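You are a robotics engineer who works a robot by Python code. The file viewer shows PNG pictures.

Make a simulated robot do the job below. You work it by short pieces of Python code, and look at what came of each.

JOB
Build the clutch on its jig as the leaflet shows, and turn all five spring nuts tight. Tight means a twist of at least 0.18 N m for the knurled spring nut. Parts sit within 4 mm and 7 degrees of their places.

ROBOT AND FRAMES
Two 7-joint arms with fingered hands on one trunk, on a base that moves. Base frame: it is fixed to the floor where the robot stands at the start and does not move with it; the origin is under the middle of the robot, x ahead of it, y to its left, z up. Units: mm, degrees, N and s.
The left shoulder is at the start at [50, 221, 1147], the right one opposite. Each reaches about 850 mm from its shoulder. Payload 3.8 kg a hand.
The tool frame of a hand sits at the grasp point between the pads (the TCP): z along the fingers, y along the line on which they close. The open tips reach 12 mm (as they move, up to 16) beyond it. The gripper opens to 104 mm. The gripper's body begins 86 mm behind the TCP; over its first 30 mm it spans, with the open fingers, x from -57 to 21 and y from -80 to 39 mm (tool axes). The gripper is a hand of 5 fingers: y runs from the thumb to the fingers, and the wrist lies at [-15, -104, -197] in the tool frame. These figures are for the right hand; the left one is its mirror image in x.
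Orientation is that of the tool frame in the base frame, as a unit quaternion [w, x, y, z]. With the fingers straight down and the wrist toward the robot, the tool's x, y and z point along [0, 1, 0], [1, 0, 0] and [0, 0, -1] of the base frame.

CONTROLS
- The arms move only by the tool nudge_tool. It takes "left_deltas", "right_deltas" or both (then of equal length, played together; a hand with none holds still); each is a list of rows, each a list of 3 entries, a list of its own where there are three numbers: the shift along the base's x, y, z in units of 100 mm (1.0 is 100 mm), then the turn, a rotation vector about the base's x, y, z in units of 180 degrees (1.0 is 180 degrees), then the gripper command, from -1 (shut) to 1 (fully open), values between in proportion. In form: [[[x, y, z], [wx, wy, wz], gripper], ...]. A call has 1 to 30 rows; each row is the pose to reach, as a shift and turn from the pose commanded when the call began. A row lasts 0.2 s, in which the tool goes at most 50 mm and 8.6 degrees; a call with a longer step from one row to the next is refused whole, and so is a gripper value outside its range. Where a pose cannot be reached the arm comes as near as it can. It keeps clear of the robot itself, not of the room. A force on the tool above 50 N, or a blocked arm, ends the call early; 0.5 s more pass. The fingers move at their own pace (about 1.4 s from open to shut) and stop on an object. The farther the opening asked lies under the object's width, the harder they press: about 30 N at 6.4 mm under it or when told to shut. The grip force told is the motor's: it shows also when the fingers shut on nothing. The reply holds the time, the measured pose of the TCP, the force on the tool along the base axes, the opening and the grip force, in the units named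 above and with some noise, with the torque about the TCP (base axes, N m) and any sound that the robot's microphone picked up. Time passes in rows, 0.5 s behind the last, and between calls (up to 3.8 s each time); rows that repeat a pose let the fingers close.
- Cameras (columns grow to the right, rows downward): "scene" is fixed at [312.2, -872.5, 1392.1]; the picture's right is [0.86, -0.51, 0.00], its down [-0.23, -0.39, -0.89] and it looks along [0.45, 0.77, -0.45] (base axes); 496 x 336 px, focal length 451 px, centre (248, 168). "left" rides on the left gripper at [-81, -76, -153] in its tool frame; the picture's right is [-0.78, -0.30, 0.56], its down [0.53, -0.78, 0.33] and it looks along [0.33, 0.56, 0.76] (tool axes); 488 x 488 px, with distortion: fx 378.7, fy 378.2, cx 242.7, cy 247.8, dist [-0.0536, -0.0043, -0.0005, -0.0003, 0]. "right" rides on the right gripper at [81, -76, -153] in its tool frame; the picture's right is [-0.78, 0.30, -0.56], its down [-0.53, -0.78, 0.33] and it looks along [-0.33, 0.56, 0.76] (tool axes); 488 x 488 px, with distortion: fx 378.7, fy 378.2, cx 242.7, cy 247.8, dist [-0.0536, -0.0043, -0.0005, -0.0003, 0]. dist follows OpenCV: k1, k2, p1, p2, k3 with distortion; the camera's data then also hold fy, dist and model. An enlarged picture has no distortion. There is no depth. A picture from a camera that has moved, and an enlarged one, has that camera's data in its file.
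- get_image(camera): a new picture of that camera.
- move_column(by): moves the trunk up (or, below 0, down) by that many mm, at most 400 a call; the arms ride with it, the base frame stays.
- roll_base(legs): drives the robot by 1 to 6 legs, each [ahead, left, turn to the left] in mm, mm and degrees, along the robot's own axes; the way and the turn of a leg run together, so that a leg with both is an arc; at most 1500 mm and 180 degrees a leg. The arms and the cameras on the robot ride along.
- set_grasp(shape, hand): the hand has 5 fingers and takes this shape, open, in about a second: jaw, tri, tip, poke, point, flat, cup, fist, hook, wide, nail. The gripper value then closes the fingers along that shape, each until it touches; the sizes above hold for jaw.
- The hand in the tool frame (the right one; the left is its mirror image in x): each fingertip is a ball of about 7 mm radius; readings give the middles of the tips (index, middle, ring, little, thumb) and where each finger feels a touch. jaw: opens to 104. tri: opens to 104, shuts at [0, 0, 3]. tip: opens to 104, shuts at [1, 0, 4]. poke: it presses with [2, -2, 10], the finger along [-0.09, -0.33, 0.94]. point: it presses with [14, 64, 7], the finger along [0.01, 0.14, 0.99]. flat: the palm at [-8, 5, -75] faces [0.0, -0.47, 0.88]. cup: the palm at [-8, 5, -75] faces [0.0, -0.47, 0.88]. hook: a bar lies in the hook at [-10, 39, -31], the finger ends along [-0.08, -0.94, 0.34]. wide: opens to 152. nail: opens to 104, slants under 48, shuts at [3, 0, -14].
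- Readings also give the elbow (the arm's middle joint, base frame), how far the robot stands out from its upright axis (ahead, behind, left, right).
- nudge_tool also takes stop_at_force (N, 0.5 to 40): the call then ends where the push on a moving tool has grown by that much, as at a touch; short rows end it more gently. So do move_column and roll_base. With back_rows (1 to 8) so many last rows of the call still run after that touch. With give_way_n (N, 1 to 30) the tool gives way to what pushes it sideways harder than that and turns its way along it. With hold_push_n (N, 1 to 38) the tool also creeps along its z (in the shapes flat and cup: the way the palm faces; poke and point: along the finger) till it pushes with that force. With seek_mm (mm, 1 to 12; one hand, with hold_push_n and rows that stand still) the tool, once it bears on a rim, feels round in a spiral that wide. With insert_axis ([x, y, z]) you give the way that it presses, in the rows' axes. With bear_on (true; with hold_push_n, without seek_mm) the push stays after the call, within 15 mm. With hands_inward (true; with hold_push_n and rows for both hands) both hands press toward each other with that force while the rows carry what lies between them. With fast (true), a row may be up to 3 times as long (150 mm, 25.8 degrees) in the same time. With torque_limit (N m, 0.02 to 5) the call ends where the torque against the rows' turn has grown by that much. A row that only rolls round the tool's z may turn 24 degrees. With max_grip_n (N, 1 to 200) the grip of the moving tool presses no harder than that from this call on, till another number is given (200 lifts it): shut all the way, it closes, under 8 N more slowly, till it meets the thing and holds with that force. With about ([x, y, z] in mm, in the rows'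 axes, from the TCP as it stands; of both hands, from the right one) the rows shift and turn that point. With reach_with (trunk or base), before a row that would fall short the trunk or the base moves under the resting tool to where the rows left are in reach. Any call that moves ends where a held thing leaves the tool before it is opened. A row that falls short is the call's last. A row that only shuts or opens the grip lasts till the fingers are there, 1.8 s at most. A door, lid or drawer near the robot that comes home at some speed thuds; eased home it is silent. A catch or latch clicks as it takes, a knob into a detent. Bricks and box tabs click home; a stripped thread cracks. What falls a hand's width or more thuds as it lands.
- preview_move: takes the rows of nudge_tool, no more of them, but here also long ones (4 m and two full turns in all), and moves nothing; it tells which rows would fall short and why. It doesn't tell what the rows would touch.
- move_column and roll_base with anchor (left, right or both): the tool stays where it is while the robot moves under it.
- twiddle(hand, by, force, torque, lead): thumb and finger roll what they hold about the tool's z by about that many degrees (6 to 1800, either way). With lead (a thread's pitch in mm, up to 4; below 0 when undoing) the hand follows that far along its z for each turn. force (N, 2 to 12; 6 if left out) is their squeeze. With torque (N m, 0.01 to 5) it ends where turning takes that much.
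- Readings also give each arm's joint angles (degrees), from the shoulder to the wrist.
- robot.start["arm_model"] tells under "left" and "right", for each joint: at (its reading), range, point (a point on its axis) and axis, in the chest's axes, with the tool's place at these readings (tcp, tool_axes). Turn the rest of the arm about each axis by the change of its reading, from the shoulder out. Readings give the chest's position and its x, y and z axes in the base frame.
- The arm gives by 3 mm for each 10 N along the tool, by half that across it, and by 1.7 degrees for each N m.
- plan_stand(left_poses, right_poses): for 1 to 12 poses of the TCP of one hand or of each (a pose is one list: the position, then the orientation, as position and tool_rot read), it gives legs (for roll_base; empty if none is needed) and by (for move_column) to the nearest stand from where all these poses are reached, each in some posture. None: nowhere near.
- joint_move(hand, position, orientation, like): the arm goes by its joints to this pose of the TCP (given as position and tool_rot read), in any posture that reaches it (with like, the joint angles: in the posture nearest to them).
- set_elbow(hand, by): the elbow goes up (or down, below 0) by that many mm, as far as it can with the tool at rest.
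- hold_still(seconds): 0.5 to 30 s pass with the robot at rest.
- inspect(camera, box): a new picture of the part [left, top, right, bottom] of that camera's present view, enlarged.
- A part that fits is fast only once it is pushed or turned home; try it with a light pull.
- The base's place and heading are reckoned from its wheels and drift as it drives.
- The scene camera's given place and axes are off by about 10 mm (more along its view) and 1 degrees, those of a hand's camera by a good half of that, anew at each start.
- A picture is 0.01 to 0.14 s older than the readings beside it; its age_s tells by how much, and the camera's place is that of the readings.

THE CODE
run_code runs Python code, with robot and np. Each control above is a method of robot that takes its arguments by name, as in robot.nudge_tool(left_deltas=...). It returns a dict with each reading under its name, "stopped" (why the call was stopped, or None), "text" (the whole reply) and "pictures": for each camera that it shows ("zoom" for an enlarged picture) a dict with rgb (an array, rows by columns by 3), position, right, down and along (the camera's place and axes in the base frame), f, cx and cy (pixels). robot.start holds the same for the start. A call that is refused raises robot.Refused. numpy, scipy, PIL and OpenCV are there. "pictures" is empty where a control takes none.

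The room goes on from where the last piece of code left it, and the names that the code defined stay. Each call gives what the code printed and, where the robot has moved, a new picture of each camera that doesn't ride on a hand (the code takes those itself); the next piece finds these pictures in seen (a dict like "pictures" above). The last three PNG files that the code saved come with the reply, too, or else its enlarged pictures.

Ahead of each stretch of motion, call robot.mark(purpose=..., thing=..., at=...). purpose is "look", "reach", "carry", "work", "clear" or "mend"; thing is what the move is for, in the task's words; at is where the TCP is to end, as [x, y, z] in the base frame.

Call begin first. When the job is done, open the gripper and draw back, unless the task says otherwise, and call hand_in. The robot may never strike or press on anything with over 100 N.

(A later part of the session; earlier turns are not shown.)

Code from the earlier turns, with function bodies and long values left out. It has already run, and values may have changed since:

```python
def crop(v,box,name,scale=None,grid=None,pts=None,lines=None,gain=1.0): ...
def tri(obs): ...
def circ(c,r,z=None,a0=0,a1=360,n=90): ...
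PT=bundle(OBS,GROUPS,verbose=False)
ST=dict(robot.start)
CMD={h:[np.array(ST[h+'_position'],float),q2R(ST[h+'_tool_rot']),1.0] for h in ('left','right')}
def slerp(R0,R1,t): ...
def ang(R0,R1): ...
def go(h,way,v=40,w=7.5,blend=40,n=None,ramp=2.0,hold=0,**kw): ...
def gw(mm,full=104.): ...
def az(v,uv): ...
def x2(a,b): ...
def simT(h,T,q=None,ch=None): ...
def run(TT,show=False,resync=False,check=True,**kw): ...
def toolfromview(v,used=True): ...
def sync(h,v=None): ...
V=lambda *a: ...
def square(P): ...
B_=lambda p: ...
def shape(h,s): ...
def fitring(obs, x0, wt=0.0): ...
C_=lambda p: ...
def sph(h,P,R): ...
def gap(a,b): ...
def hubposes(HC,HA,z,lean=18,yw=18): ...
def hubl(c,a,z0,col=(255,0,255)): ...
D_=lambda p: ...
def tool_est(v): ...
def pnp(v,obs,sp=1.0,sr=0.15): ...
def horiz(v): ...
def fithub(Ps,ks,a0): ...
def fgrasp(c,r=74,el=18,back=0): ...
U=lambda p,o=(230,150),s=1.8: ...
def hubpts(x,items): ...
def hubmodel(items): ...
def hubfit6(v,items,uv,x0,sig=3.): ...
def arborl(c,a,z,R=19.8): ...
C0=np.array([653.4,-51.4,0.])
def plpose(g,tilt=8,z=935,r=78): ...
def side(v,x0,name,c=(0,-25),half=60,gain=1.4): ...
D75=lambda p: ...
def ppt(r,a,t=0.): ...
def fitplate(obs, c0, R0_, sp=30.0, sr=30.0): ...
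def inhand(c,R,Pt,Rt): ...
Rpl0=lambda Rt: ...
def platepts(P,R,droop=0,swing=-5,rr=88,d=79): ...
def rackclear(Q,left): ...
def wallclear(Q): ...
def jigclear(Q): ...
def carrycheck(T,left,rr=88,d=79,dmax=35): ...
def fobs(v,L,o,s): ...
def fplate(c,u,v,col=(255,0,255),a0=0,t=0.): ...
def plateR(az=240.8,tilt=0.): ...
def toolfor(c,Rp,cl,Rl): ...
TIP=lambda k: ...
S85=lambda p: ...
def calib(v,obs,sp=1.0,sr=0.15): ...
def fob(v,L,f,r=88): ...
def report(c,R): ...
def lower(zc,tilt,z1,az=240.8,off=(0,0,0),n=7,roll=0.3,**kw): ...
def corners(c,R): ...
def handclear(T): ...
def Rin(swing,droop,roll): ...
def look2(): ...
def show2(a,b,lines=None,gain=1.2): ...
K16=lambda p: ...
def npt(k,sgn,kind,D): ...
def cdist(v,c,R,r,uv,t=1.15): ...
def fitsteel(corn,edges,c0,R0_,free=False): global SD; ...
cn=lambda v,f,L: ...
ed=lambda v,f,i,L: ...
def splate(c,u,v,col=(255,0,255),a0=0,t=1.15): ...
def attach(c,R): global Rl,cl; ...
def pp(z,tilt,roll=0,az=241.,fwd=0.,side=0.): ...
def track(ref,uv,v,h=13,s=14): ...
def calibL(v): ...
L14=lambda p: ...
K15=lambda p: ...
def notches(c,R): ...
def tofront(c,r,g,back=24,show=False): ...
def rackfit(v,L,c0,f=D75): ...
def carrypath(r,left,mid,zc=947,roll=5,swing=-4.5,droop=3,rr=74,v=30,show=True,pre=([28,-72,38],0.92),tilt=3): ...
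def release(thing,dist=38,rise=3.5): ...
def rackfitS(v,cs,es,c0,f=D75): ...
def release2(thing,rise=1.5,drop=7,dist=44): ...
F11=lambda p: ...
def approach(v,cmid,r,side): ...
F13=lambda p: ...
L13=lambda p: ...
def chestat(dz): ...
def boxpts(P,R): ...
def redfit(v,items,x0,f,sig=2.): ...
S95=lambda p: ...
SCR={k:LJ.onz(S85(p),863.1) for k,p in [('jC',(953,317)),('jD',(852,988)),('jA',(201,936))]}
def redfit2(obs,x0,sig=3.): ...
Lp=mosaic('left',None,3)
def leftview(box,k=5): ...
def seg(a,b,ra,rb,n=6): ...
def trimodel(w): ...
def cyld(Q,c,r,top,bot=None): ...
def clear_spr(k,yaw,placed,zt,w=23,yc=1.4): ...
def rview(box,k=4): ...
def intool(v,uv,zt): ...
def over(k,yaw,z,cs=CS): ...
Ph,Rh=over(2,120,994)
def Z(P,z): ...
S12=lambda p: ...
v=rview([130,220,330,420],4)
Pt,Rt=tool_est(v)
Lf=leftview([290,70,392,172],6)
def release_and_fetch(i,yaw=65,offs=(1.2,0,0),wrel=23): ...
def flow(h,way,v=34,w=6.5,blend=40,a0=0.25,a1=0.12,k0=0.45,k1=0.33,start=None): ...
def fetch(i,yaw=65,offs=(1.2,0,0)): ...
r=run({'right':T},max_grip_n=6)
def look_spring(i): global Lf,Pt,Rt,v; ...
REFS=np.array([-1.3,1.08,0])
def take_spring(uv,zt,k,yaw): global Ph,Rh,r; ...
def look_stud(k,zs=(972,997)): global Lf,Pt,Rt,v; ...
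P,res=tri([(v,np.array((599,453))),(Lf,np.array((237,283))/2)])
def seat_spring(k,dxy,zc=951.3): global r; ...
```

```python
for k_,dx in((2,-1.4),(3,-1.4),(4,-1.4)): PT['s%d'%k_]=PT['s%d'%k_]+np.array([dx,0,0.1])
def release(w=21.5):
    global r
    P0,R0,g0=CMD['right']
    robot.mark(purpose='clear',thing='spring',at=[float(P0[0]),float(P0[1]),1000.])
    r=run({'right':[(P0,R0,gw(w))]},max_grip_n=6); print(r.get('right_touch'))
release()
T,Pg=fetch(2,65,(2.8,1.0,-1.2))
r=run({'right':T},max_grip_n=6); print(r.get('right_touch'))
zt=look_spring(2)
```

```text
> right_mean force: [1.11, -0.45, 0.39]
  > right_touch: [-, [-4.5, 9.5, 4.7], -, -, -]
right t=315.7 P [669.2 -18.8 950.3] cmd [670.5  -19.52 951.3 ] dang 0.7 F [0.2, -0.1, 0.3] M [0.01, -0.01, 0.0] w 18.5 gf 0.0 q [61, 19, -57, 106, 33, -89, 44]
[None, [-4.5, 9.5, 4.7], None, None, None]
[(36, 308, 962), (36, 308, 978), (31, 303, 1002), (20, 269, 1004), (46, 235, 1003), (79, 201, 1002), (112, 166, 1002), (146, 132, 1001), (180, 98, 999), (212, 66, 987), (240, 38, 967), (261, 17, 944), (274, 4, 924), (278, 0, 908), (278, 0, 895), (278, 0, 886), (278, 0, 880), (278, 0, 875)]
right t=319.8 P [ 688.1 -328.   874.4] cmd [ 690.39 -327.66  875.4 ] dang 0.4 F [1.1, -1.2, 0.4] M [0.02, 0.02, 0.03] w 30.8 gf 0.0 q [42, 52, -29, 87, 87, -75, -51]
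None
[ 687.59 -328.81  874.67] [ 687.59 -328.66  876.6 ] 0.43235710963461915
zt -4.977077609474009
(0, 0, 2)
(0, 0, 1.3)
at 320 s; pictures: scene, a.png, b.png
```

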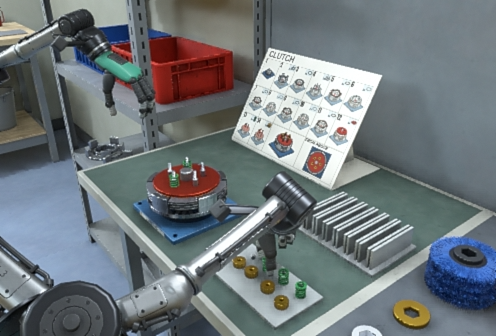

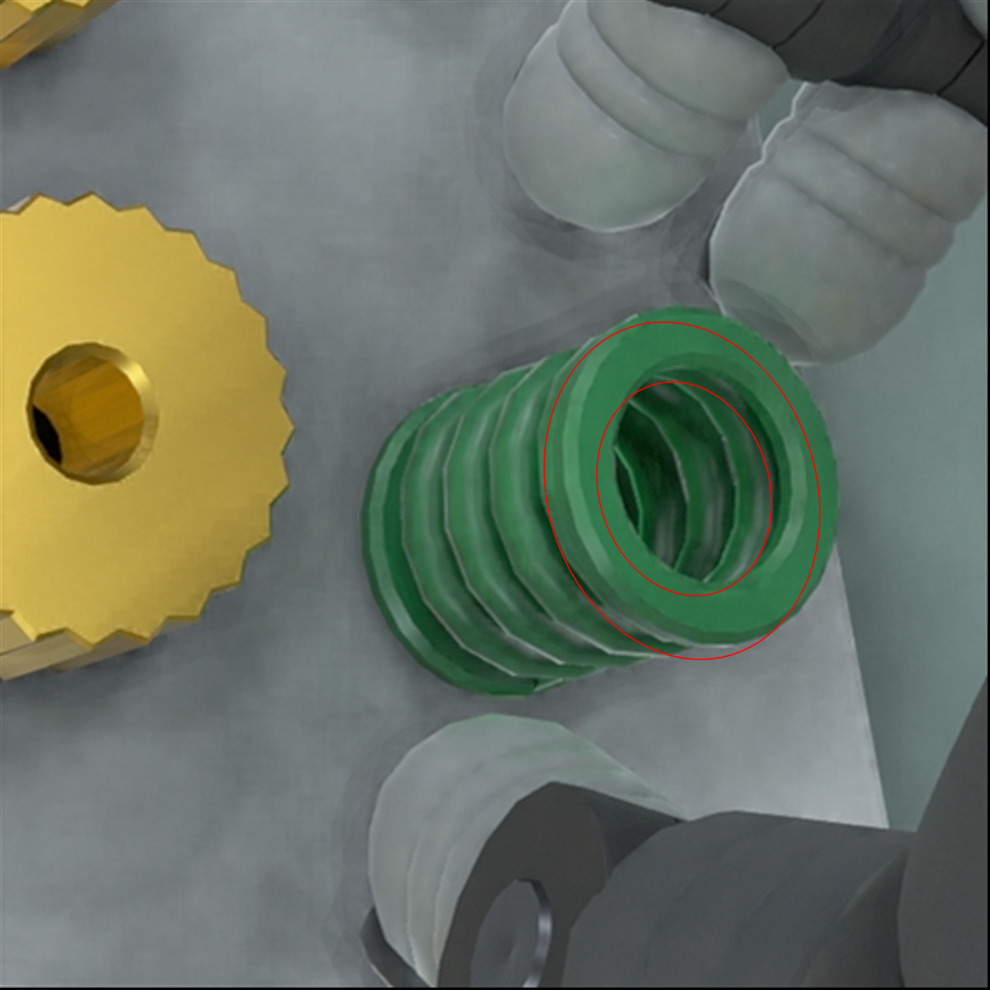

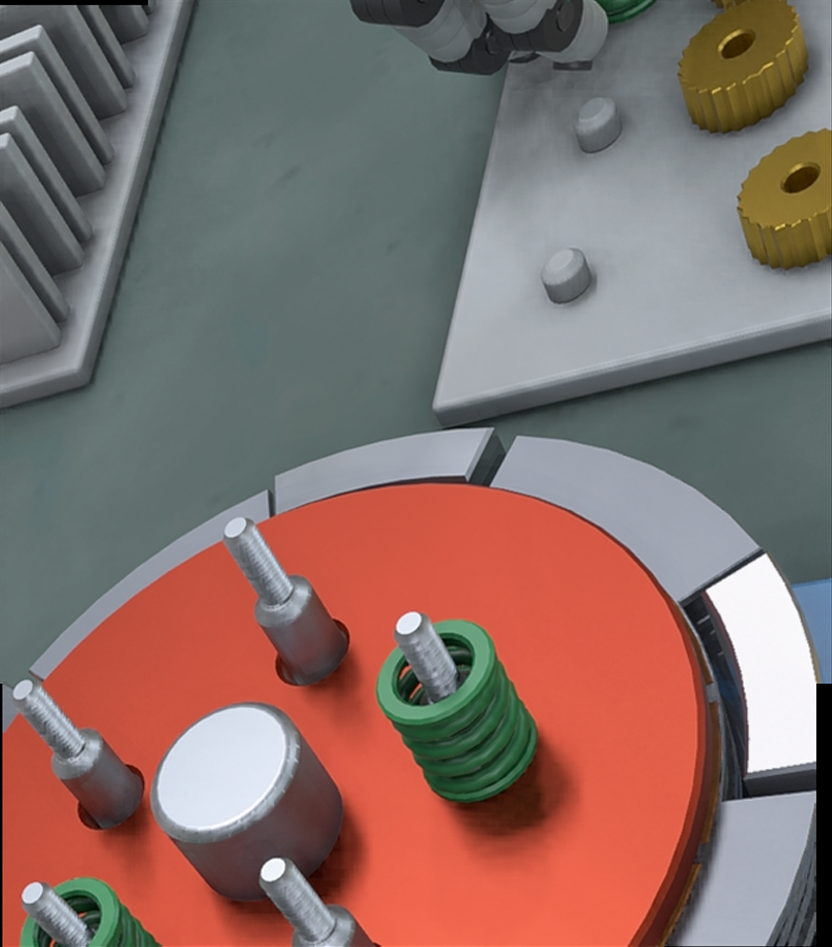

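```python
def take_spring(uv,zt,k,yaw):
    global r,Ph,Rh
    d=intool(v,np.array(uv)/2,zt)-REFS; d[2]=0
    P0,R0,g0=CMD['right']; P1=P0+R0@d*1.1+np.array([0,0,np.clip(-3.4-zt,-2,0.6)]); print('shift',P1-P0)
    T=[(P0+(P1-P0)*0.6,R0,gw(29)),(P1,R0,gw(24))]+[(P1,R0,-1)]*3
    r=run({'right':T},max_grip_n=6); print(r.get('right_touch'))
    t=r.get('right_touch')
    assert 11.5<ST['right_width']<16.5 and ST['right_grasp_force']>3.5 and t[0] and t[1] and t[4]
    Ph,Rh=over(k,yaw,992,cs=(0.4,0.2))
    robot.mark(purpose='carry',thing='spring',at=[float(Ph[0]),float(Ph[1]),951.])
    P0=CMD['right'][0]; u=(Ph-P0); u[2]=0; u/=np.linalg.norm(u)
    T=flow('right',[(Z(P0,925),None,None),(Z(P0+u*75,1002),slerp(R0,Rh,0.25),None),(Z(Ph-u*12,1004),slerp(R0,Rh,0.97),None),(Ph,Rh,None)],v=34,w=6,blend=[25,45,10],a1=0.2,k1=0.5)
    print([(int(np.hypot(*(p[:2]-C0[:2]))),int(p[2])) for p,_,_ in T])
    r=run({'right':T+[T[-1]]}); print(r.get('right_touch'))
    look_stud(k,(973.5,996))
take_spring((703,476),-5.0,3,8)
```

```text
shift [-0.55 -0.09  0.6 ]
  > right_mean force: [-0.21, -0.33, 0.26]
  > right_touch: [[6.7, 8.4, 3.8], [-6.0, 8.1, 4.6], -, -, [-0.8, -9.8, 2.4]]
right t=322.0 P [ 688.1 -328.1  874.9] cmd [ 689.84 -327.76  876.  ] dang 0.4 F [-0.7, -0.6, 0.3] M [-0.04, -0.01, -0.01] w 12.7 gf 6.4 q [42, 52, -29, 87, 87, -75, -51]
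[[6.7, 8.4, 3.8], [-6.0, 8.1, 4.6], None, None, [-0.8, -9.8, 2.4]]
[(278, 886), (278, 902), (272, 926), (252, 952), (229, 975), (203, 994), (179, 1002), (157, 1002), (135, 1002), (113, 1003), (91, 1003), (70, 1003), (55, 1003), (44, 998), (38, 992)]
  > right_touch: [[6.1, 9.4, 4.3], [-6.3, 7.7, 4.5], -, -, [0.2, -9.5, 3.3]]
right t=325.4 P [657.3 -89.6 990.8] cmd [657.89 -89.54 992.  ] dang 0.5 F [0.1, 0.9, 0.3] M [0.04, 0.04, -0.01] w 12.0 gf 6.0 q [62, 28, -51, 115, 35, -99, 52]
[[6.1, 9.4, 4.3], [-6.3, 7.7, 4.5], None, None, [0.2, -9.5, 3.3]]
[657.87 -89.99 990.82] [657.89 -89.54 992.  ] 0.5179308346069466
(0, 0, 1.0)
(0, 0, 2)
at 325 s; pictures: scene, a.png, b.png
```

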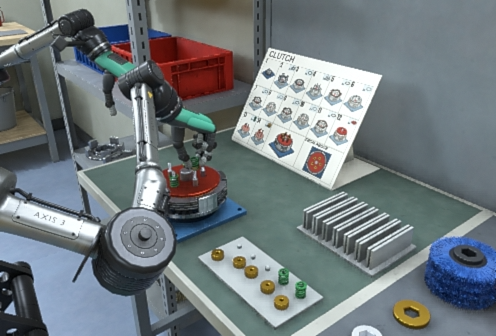

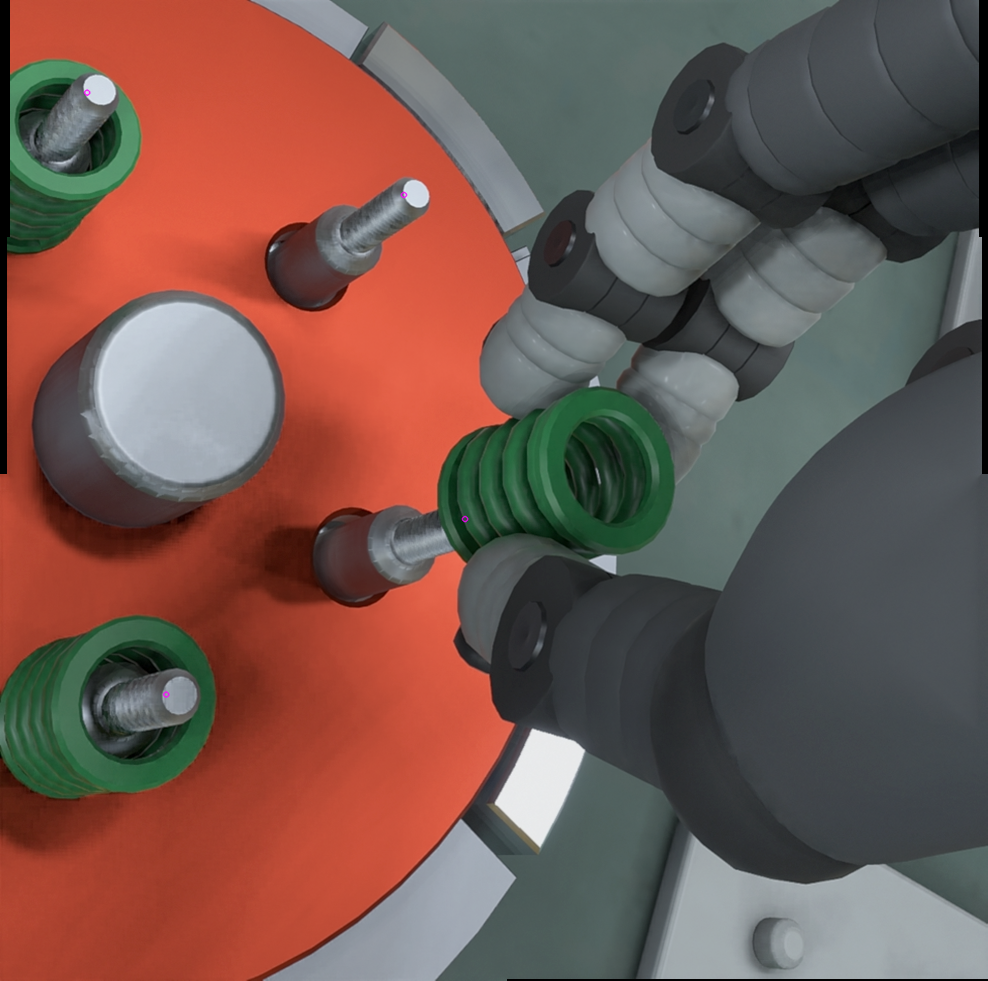

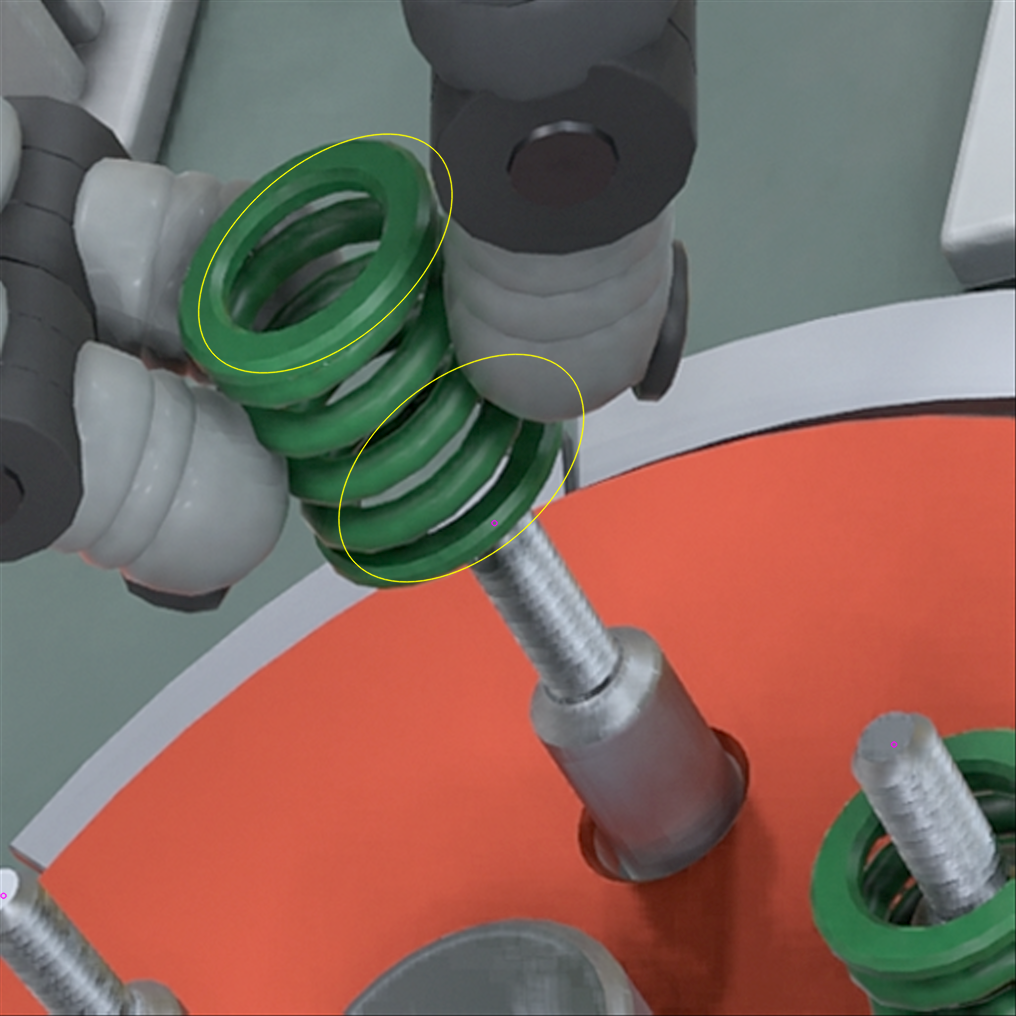

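```python
calib(v,[(TIP(0),np.array((98,89))),(TIP(4),np.array((415,194))),(TIP(2),np.array((181,695))),(Z(C0,951.7),np.array((188,391))),(Z(TIP(3),947.3),np.array((401,545)))],sp=1.5,sr=0.4)
P,res=tri([(v,np.array((609,469))),(Lf,np.array((310,256))/2)]); print(P-TIP(3),P[2],res)
d=P-TIP(3)
assert np.abs(d[:2]).max()<4
seat_spring(3,-d[:2]*0.9,CMD['right'][0][2]-(P[2]-954.8))
```

```text
cam [-0.93  1.34 -2.   -0.16 -0.17  0.06] [0.2  0.12 0.19 1.18 0.36]
[ 0.89  0.16 28.75] 996.054674605156 [0.06 0.06]
  > right_touch: [[5.9, 9.3, 4.3], [-4.4, 9.3, 3.7], -, -, [-0.1, -9.4, 2.8]]
right t=327.9 P [655.3 -89.8 950.3] cmd [657.09 -89.68 950.75] dang 0.6 F [0.2, 1.5, 2.4] M [0.07, -0.02, 0.0] w 13.0 gf 6.1 q [58, 30, -54, 116, 32, -94, 53]
[[5.9, 9.3, 4.3], [-4.4, 9.3, 3.7], None, None, [-0.1, -9.4, 2.8]]
[655.27 -90.43 951.39] [657.89 -89.54 992.  ] 0.648955535795849
(0, 0, 1.0)
(0, 0, 2)
at 328 s; pictures: scene, a.png, b.png
```

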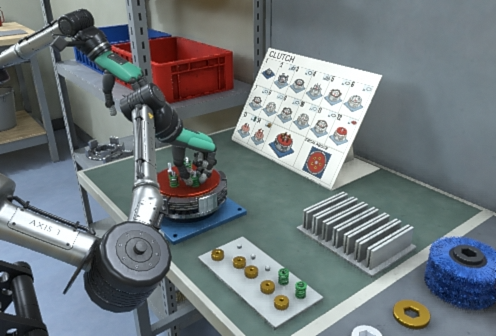

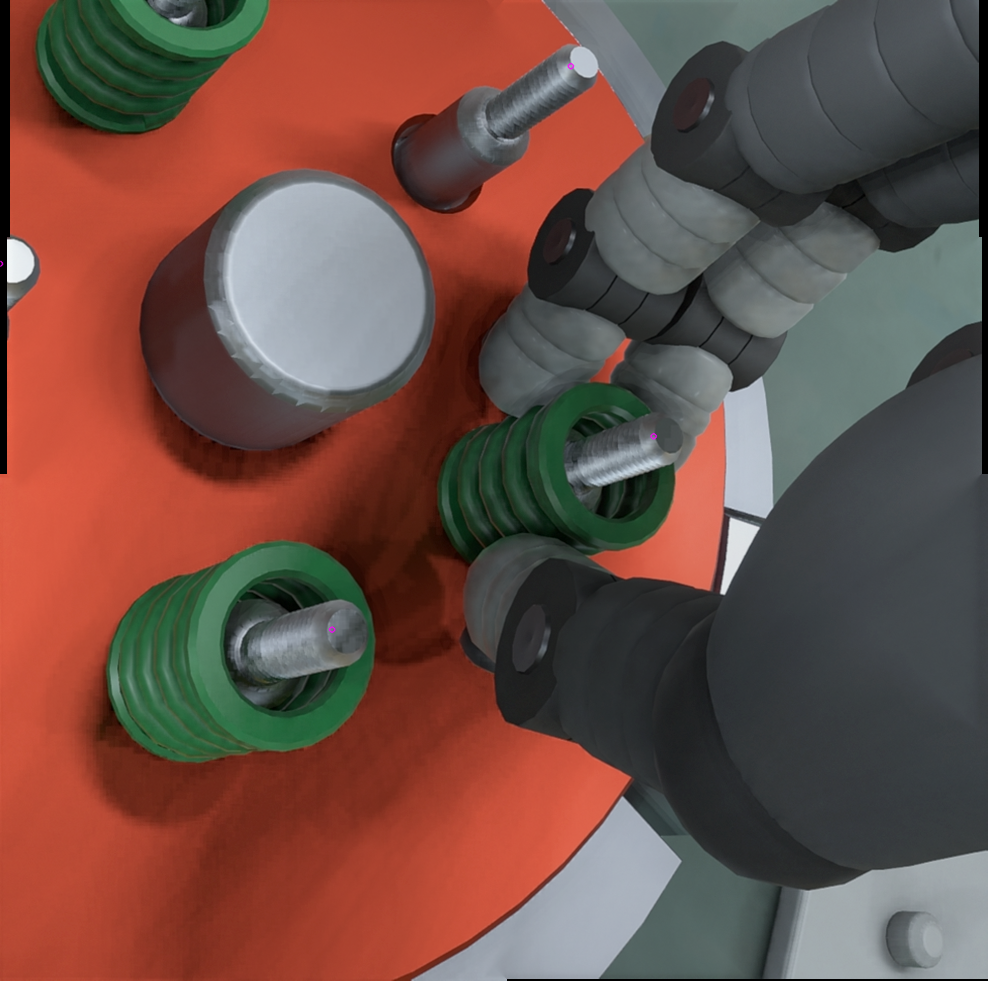

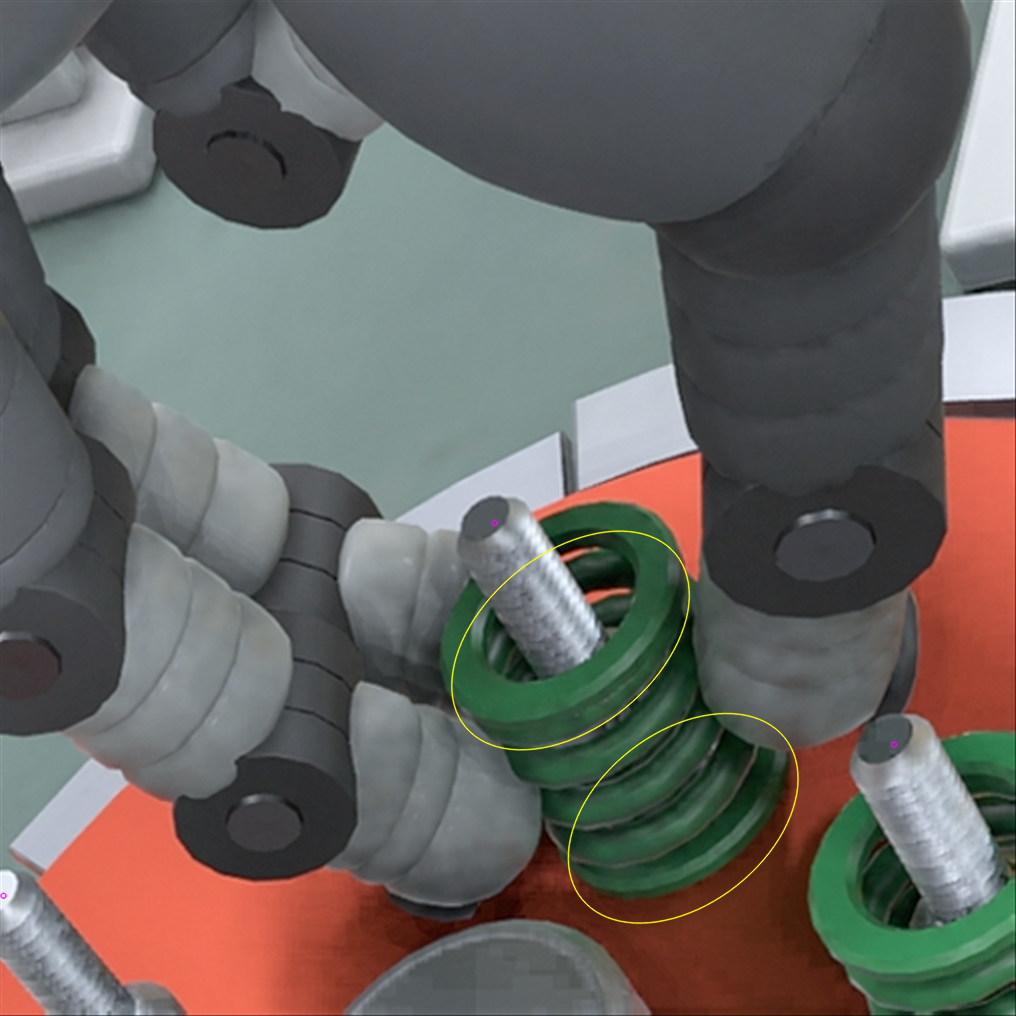

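```python
def release(w=22):
    global r
    P0,R0,g0=CMD['right']
    robot.mark(purpose='clear',thing='spring',at=[float(P0[0]),float(P0[1]),1000.])
    r=run({'right':[(P0,R0,gw(w))]*2},max_grip_n=6); print(r.get('right_touch'))
release()
T,Pg=fetch(3,65,(2.3,0.9,-0.3))
r=run({'right':T},max_grip_n=6); print(r.get('right_touch'))
zt=look_spring(3)
```

```text
> right_mean force: [0.6, 0.25, 0.91]
right t=329.4 P [655.3 -91.4 949.7] cmd [657.09 -89.68 950.75] dang 0.5 F [-0.2, 0.8, 0.2] M [0.02, -0.02, -0.01] w 20.8 gf 0.0 q [58, 30, -54, 116, 32, -94, 53]
None
[(38, 284, 961), (38, 284, 979), (45, 278, 1003), (74, 248, 1004), (103, 219, 1003), (132, 190, 1002), (162, 161, 1002), (191, 131, 1001), (220, 102, 1000), (251, 71, 994), (280, 42, 974), (303, 20, 949), (317, 5, 928), (322, 0, 911), (323, 0, 897), (323, 0, 888), (323, 0, 881), (323, 0, 876)]
right t=333.5 P [ 693.7 -371.4  877.5] cmd [ 694.4  -372.04  876.3 ] dang 0.3 F [0.2, -0.6, -0.5] M [0.01, -0.01, 0.01] w 30.2 gf 0.0 q [44, 54, -29, 81, 91, -77, -58]
None
[ 694.36 -371.08  876.79] [ 692.1  -372.94  876.6 ] 0.3690587140362482
zt -2.938294962476789
(0, 0, 2)
(0, 0, 1.3)
at 334 s; pictures: scene, a.png, b.png
```

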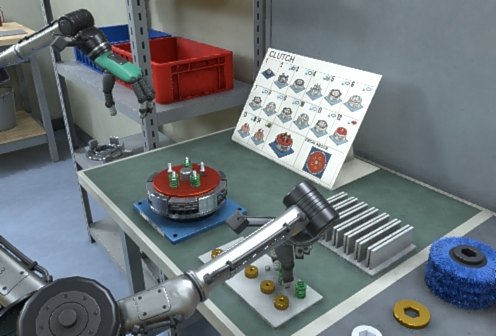

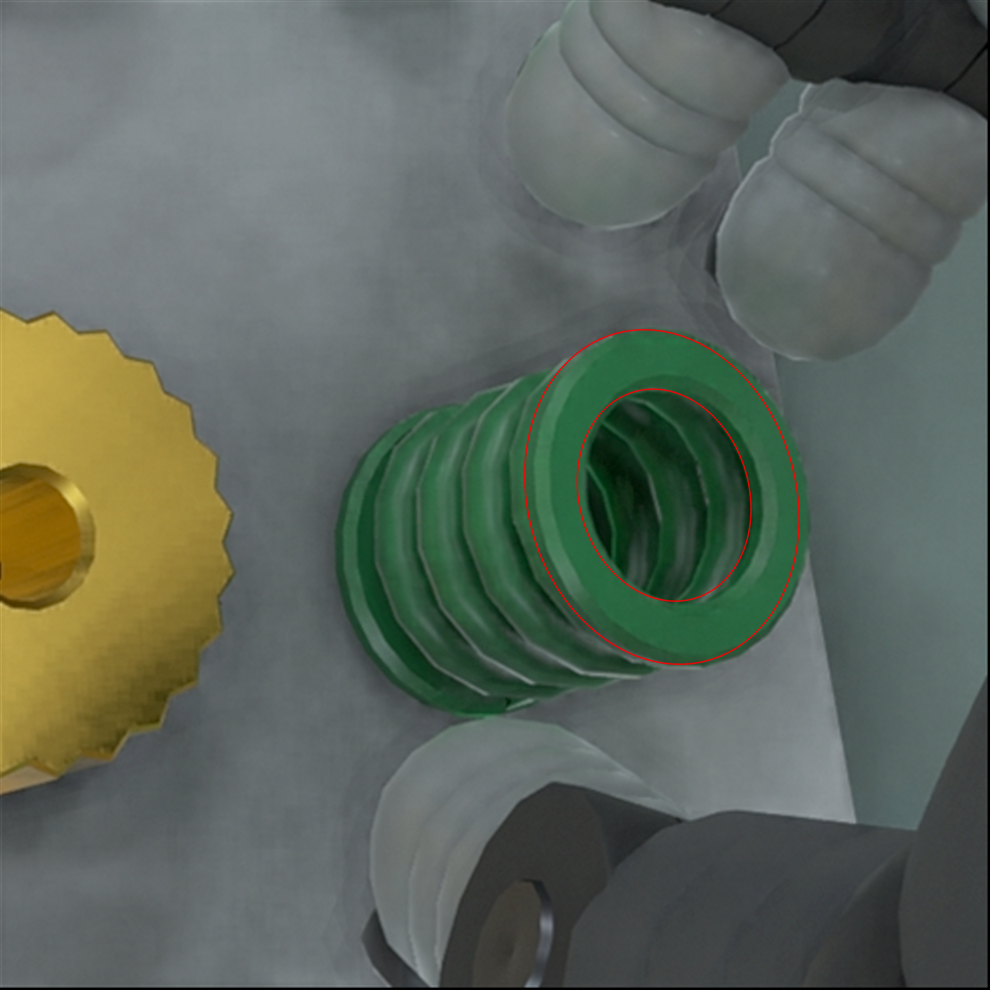

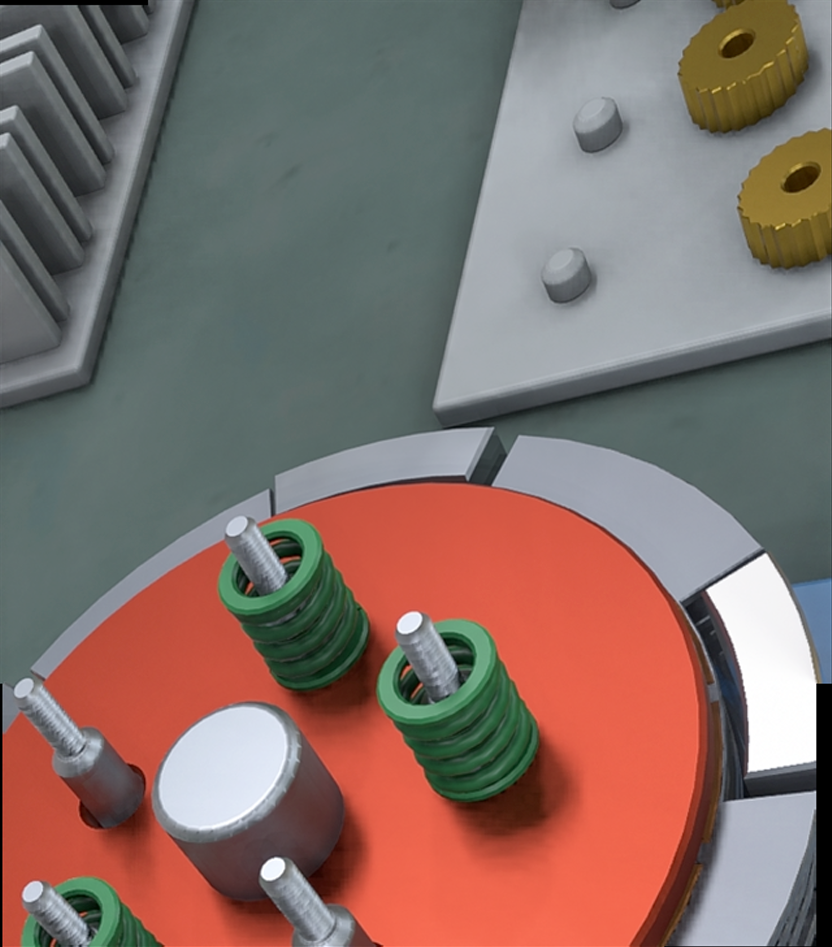

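```python
print([round(clear_spr(1,y,[0,2],951,w=22,yc=0),1) for y in(45,50,55,60,65)],[round(clear_spr(4,y,[0,3],951,w=22,yc=0),1) for y in(55,60,65,70,75)])
Rtray=rview([0,150,330,488],3); Rtray_zt=zt
take_spring((673,496),zt,1,56)
```

```text
[np.float64(1.5), np.float64(3.8), np.float64(6.3), np.float64(5.7), np.float64(4.5)] [np.float64(3.4), np.float64(4.3), np.float64(5.5), np.float64(5.2), np.float64(3.4)]
shift [-1.38 -1.   -0.46]
  > right_mean force: [0.31, 0.65, 0.04]
  > right_touch: [[6.6, 5.9, 3.9], [-5.4, 6.4, 3.5], -, -, [0.4, -12.6, 3.1]]
right t=335.8 P [ 692.5 -372.7  874.6] cmd [ 693.02 -373.04  875.84] dang 0.4 F [0.3, 1.0, -0.5] M [0.01, 0.0, 0.02] w 12.6 gf 5.3 q [44, 54, -29, 81, 91, -77, -58]
[[6.6, 5.9, 3.9], [-5.4, 6.4, 3.5], None, None, [0.4, -12.6, 3.1]]
[(324, 886), (324, 902), (317, 927), (296, 953), (272, 976), (244, 994), (212, 1002), (178, 1002), (145, 1002), (112, 1003), (79, 1003), (47, 1003), (22, 1003), (23, 1003), (32, 998), (37, 992)]
  > right_touch: [[5.7, 5.8, 3.8], [-6.6, 5.9, 3.7], -, -, [-0.3, -12.3, 2.6]]
right t=339.5 P [626.2 -23.1 992.7] cmd [627.7 -24.  992. ] dang 0.8 F [0.5, -0.9, -0.2] M [-0.03, -0.01, -0.01] w 12.5 gf 6.1 q [63, 26, -50, 110, 59, -82, 10]
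[[5.7, 5.8, 3.8], [-6.6, 5.9, 3.7], None, None, [-0.3, -12.3, 2.6]]
[626.3  -22.72 991.81] [627.7 -24.  992. ] 0.8193418746340959
(0, 0, 1.0)
(0, 0, 2)
at 340 s; pictures: scene, a.png, b.png
```

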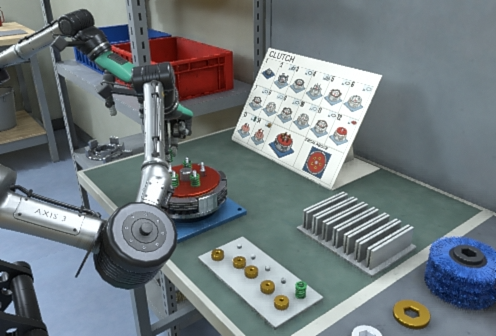

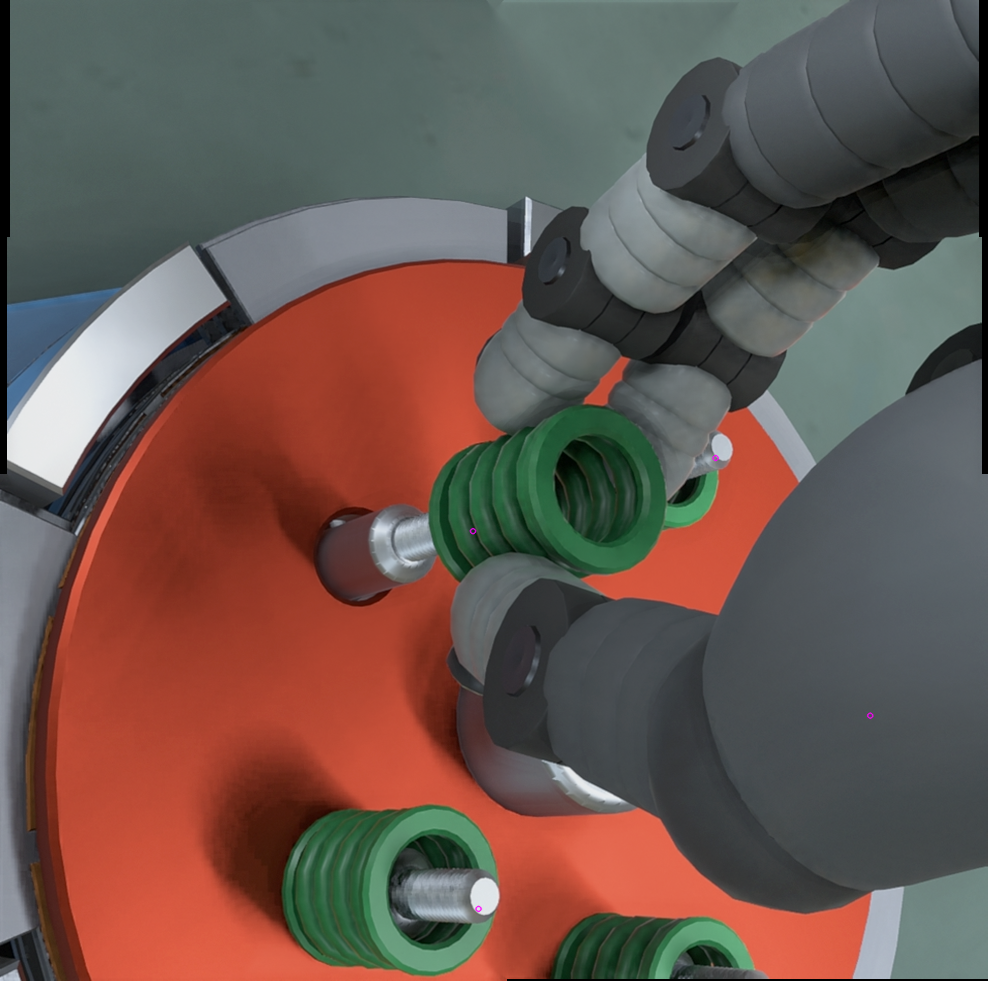

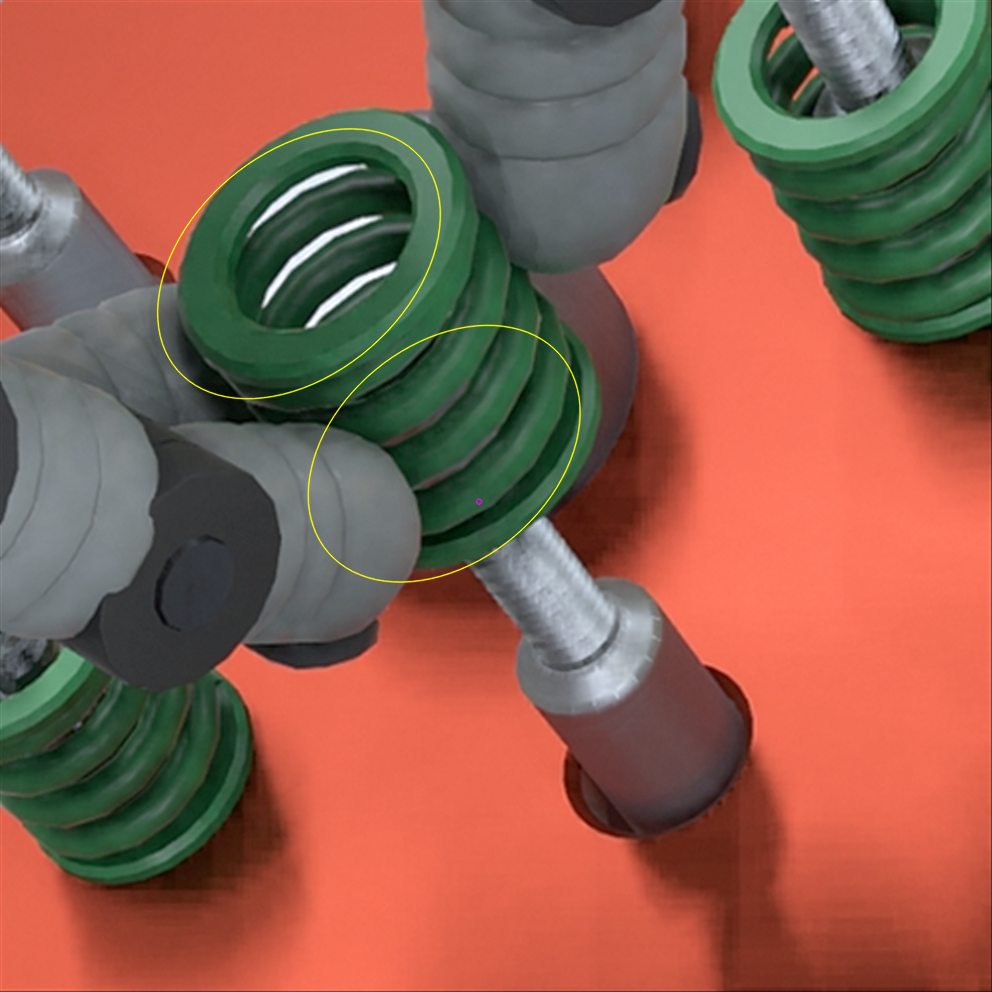

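```python
calib(v,[(TIP(0),np.array((721,447))),(TIP(2),np.array((485,895))),(Z(TIP(1),947.3),np.array((402,543)))],sp=1.5,sr=0.4)
P,res=tri([(v,np.array((600,488))),(Lf,np.array((325,243))/2)]); print(P-TIP(1),P[2],res)
d=P-TIP(1)
assert np.abs(d[:2]).max()<4
seat_spring(1,-d[:2]*0.9+[0.8,0.3],CMD['right'][0][2]-(P[2]-955))
```

```text
cam [-0.4  -0.98 -1.   -0.07  0.03 -0.06] [0.13 0.12 0.25]
[-1.7  -1.25 28.96] 996.2572265055288 [0.08 0.08]
  > right_touch: [[6.0, 7.2, 4.0], [-4.7, 6.0, 3.8], -, -, [-0.6, -10.8, 2.5]]
right t=342.0 P [627.7 -22.2 951.1] cmd [630.03 -22.57 950.74] dang 0.9 F [-0.9, -0.1, 1.7] M [-0.02, 0.01, 0.0] w 11.6 gf 5.5 q [58, 27, -52, 109, 56, -78, 8]
[[6.0, 7.2, 4.0], [-4.7, 6.0, 3.8], None, None, [-0.6, -10.8, 2.5]]
[627.26 -22.57 951.12] [627.7 -24.  992. ] 0.770874380380112
(0, 0, 1.0)
(0, 0, 2)
at 342 s; pictures: scene, a.png, b.png
```

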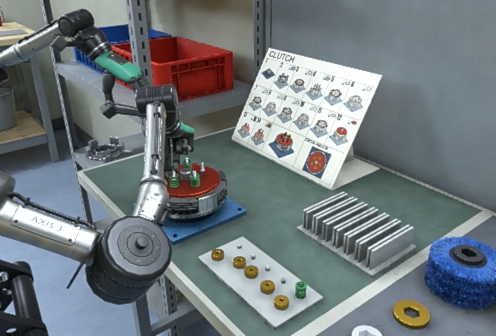

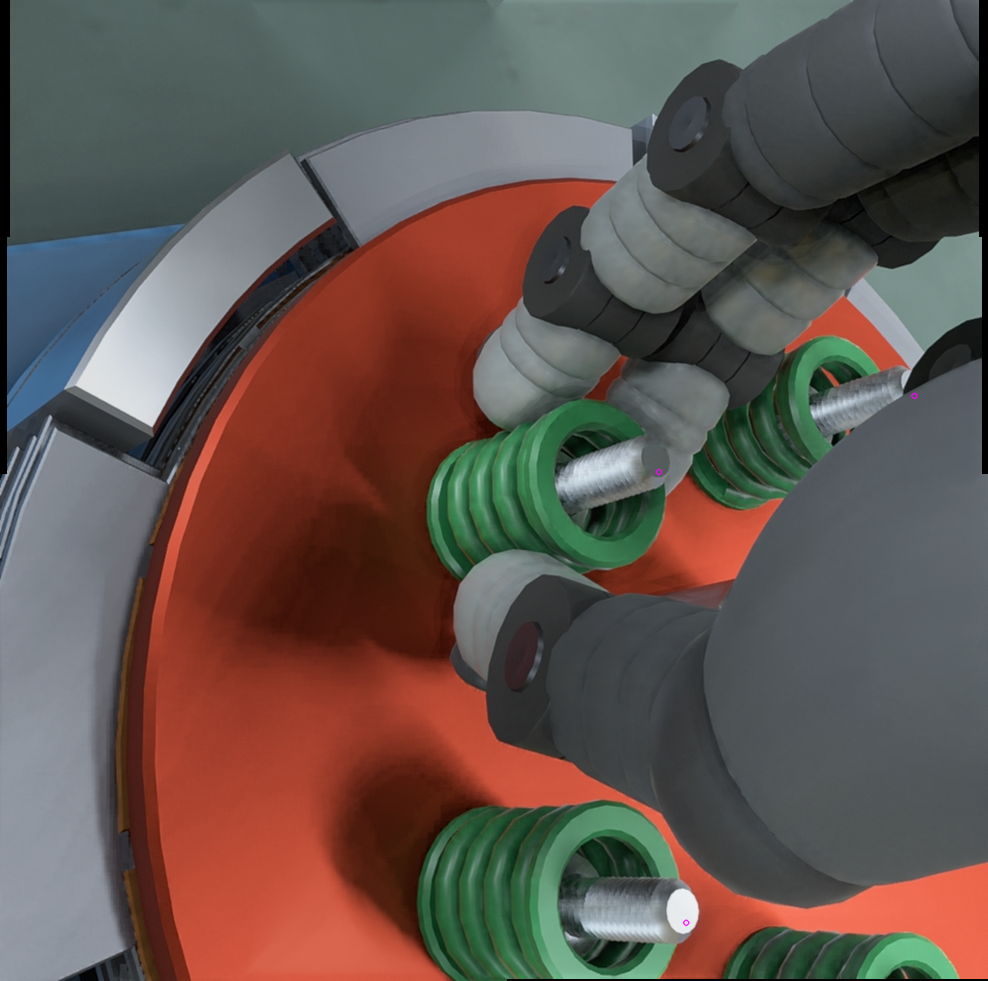

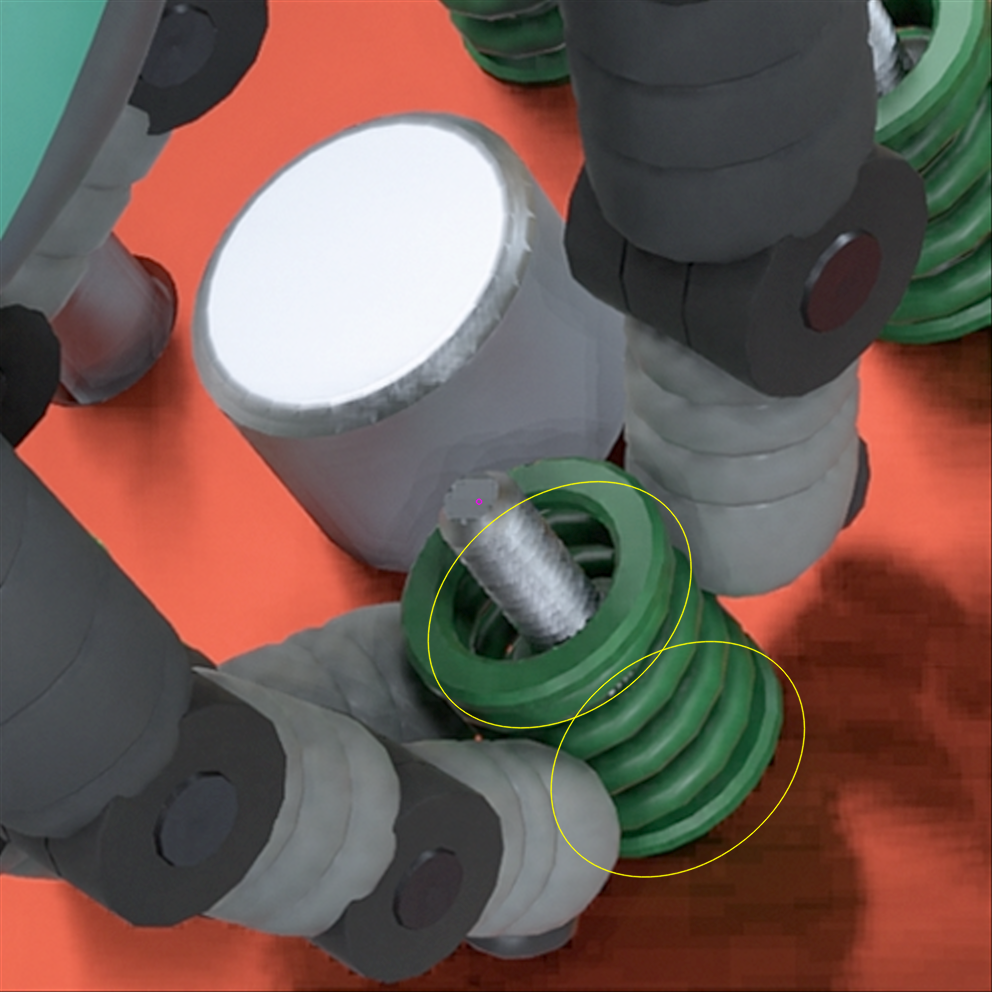

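```python
release()
T,Pg=fetch(4,65,(1.2,0.0,-0.3))
r=run({'right':T},max_grip_n=6); print(r.get('right_touch'))
zt=look_spring(4)
Rtray4=rview([0,100,330,488],3)
print(crop(Rtray4,[0,0,Rtray4.img.shape[1],Rtray4.img.shape[0]],'c.png',scale=0.8,lines=[(circ(PT['n%d'%j],12.5,869.1),(255,0,0)) for j in range(1,5)]))
```

```text
> right_mean force: [-0.18, -0.07, 0.2]
right t=343.7 P [628.9 -23.6 952. ] cmd [630.03 -22.57 950.74] dang 0.9 F [-1.1, 0.5, -0.4] M [0.0, 0.0, -0.01] w 21.3 gf 0.0 q [58, 27, -53, 109, 56, -78, 8]
None
[(37, 399, 961), (37, 399, 978), (31, 392, 1003), (20, 357, 1004), (47, 322, 1003), (81, 287, 1003), (116, 252, 1002), (151, 217, 1002), (186, 181, 1001), (221, 146, 1000), (255, 111, 998), (289, 78, 986), (318, 49, 967), (343, 23, 945), (360, 6, 927), (366, 0, 910), (367, 0, 897), (367, 0, 888), (367, 0, 881), (367, 0, 876)]
right t=348.0 P [ 697.9 -416.1  876.1] cmd [ 698.76 -416.04  876.3 ] dang 0.3 F [0.8, 0.0, -1.1] M [-0.02, -0.03, 0.0] w 28.2 gf 0.1 q [46, 55, -29, 73, 93, -80, -64]
None
[ 696.57 -418.05  876.18] [ 697.56 -416.04  876.6 ] 0.41120360087133506
zt -3.6060327835822363
(0, 0, 2)
(0, 0, 1.3)
(0, 0, 0.8)
at 348 s; pictures: scene, a.png, b.png, c.png
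```

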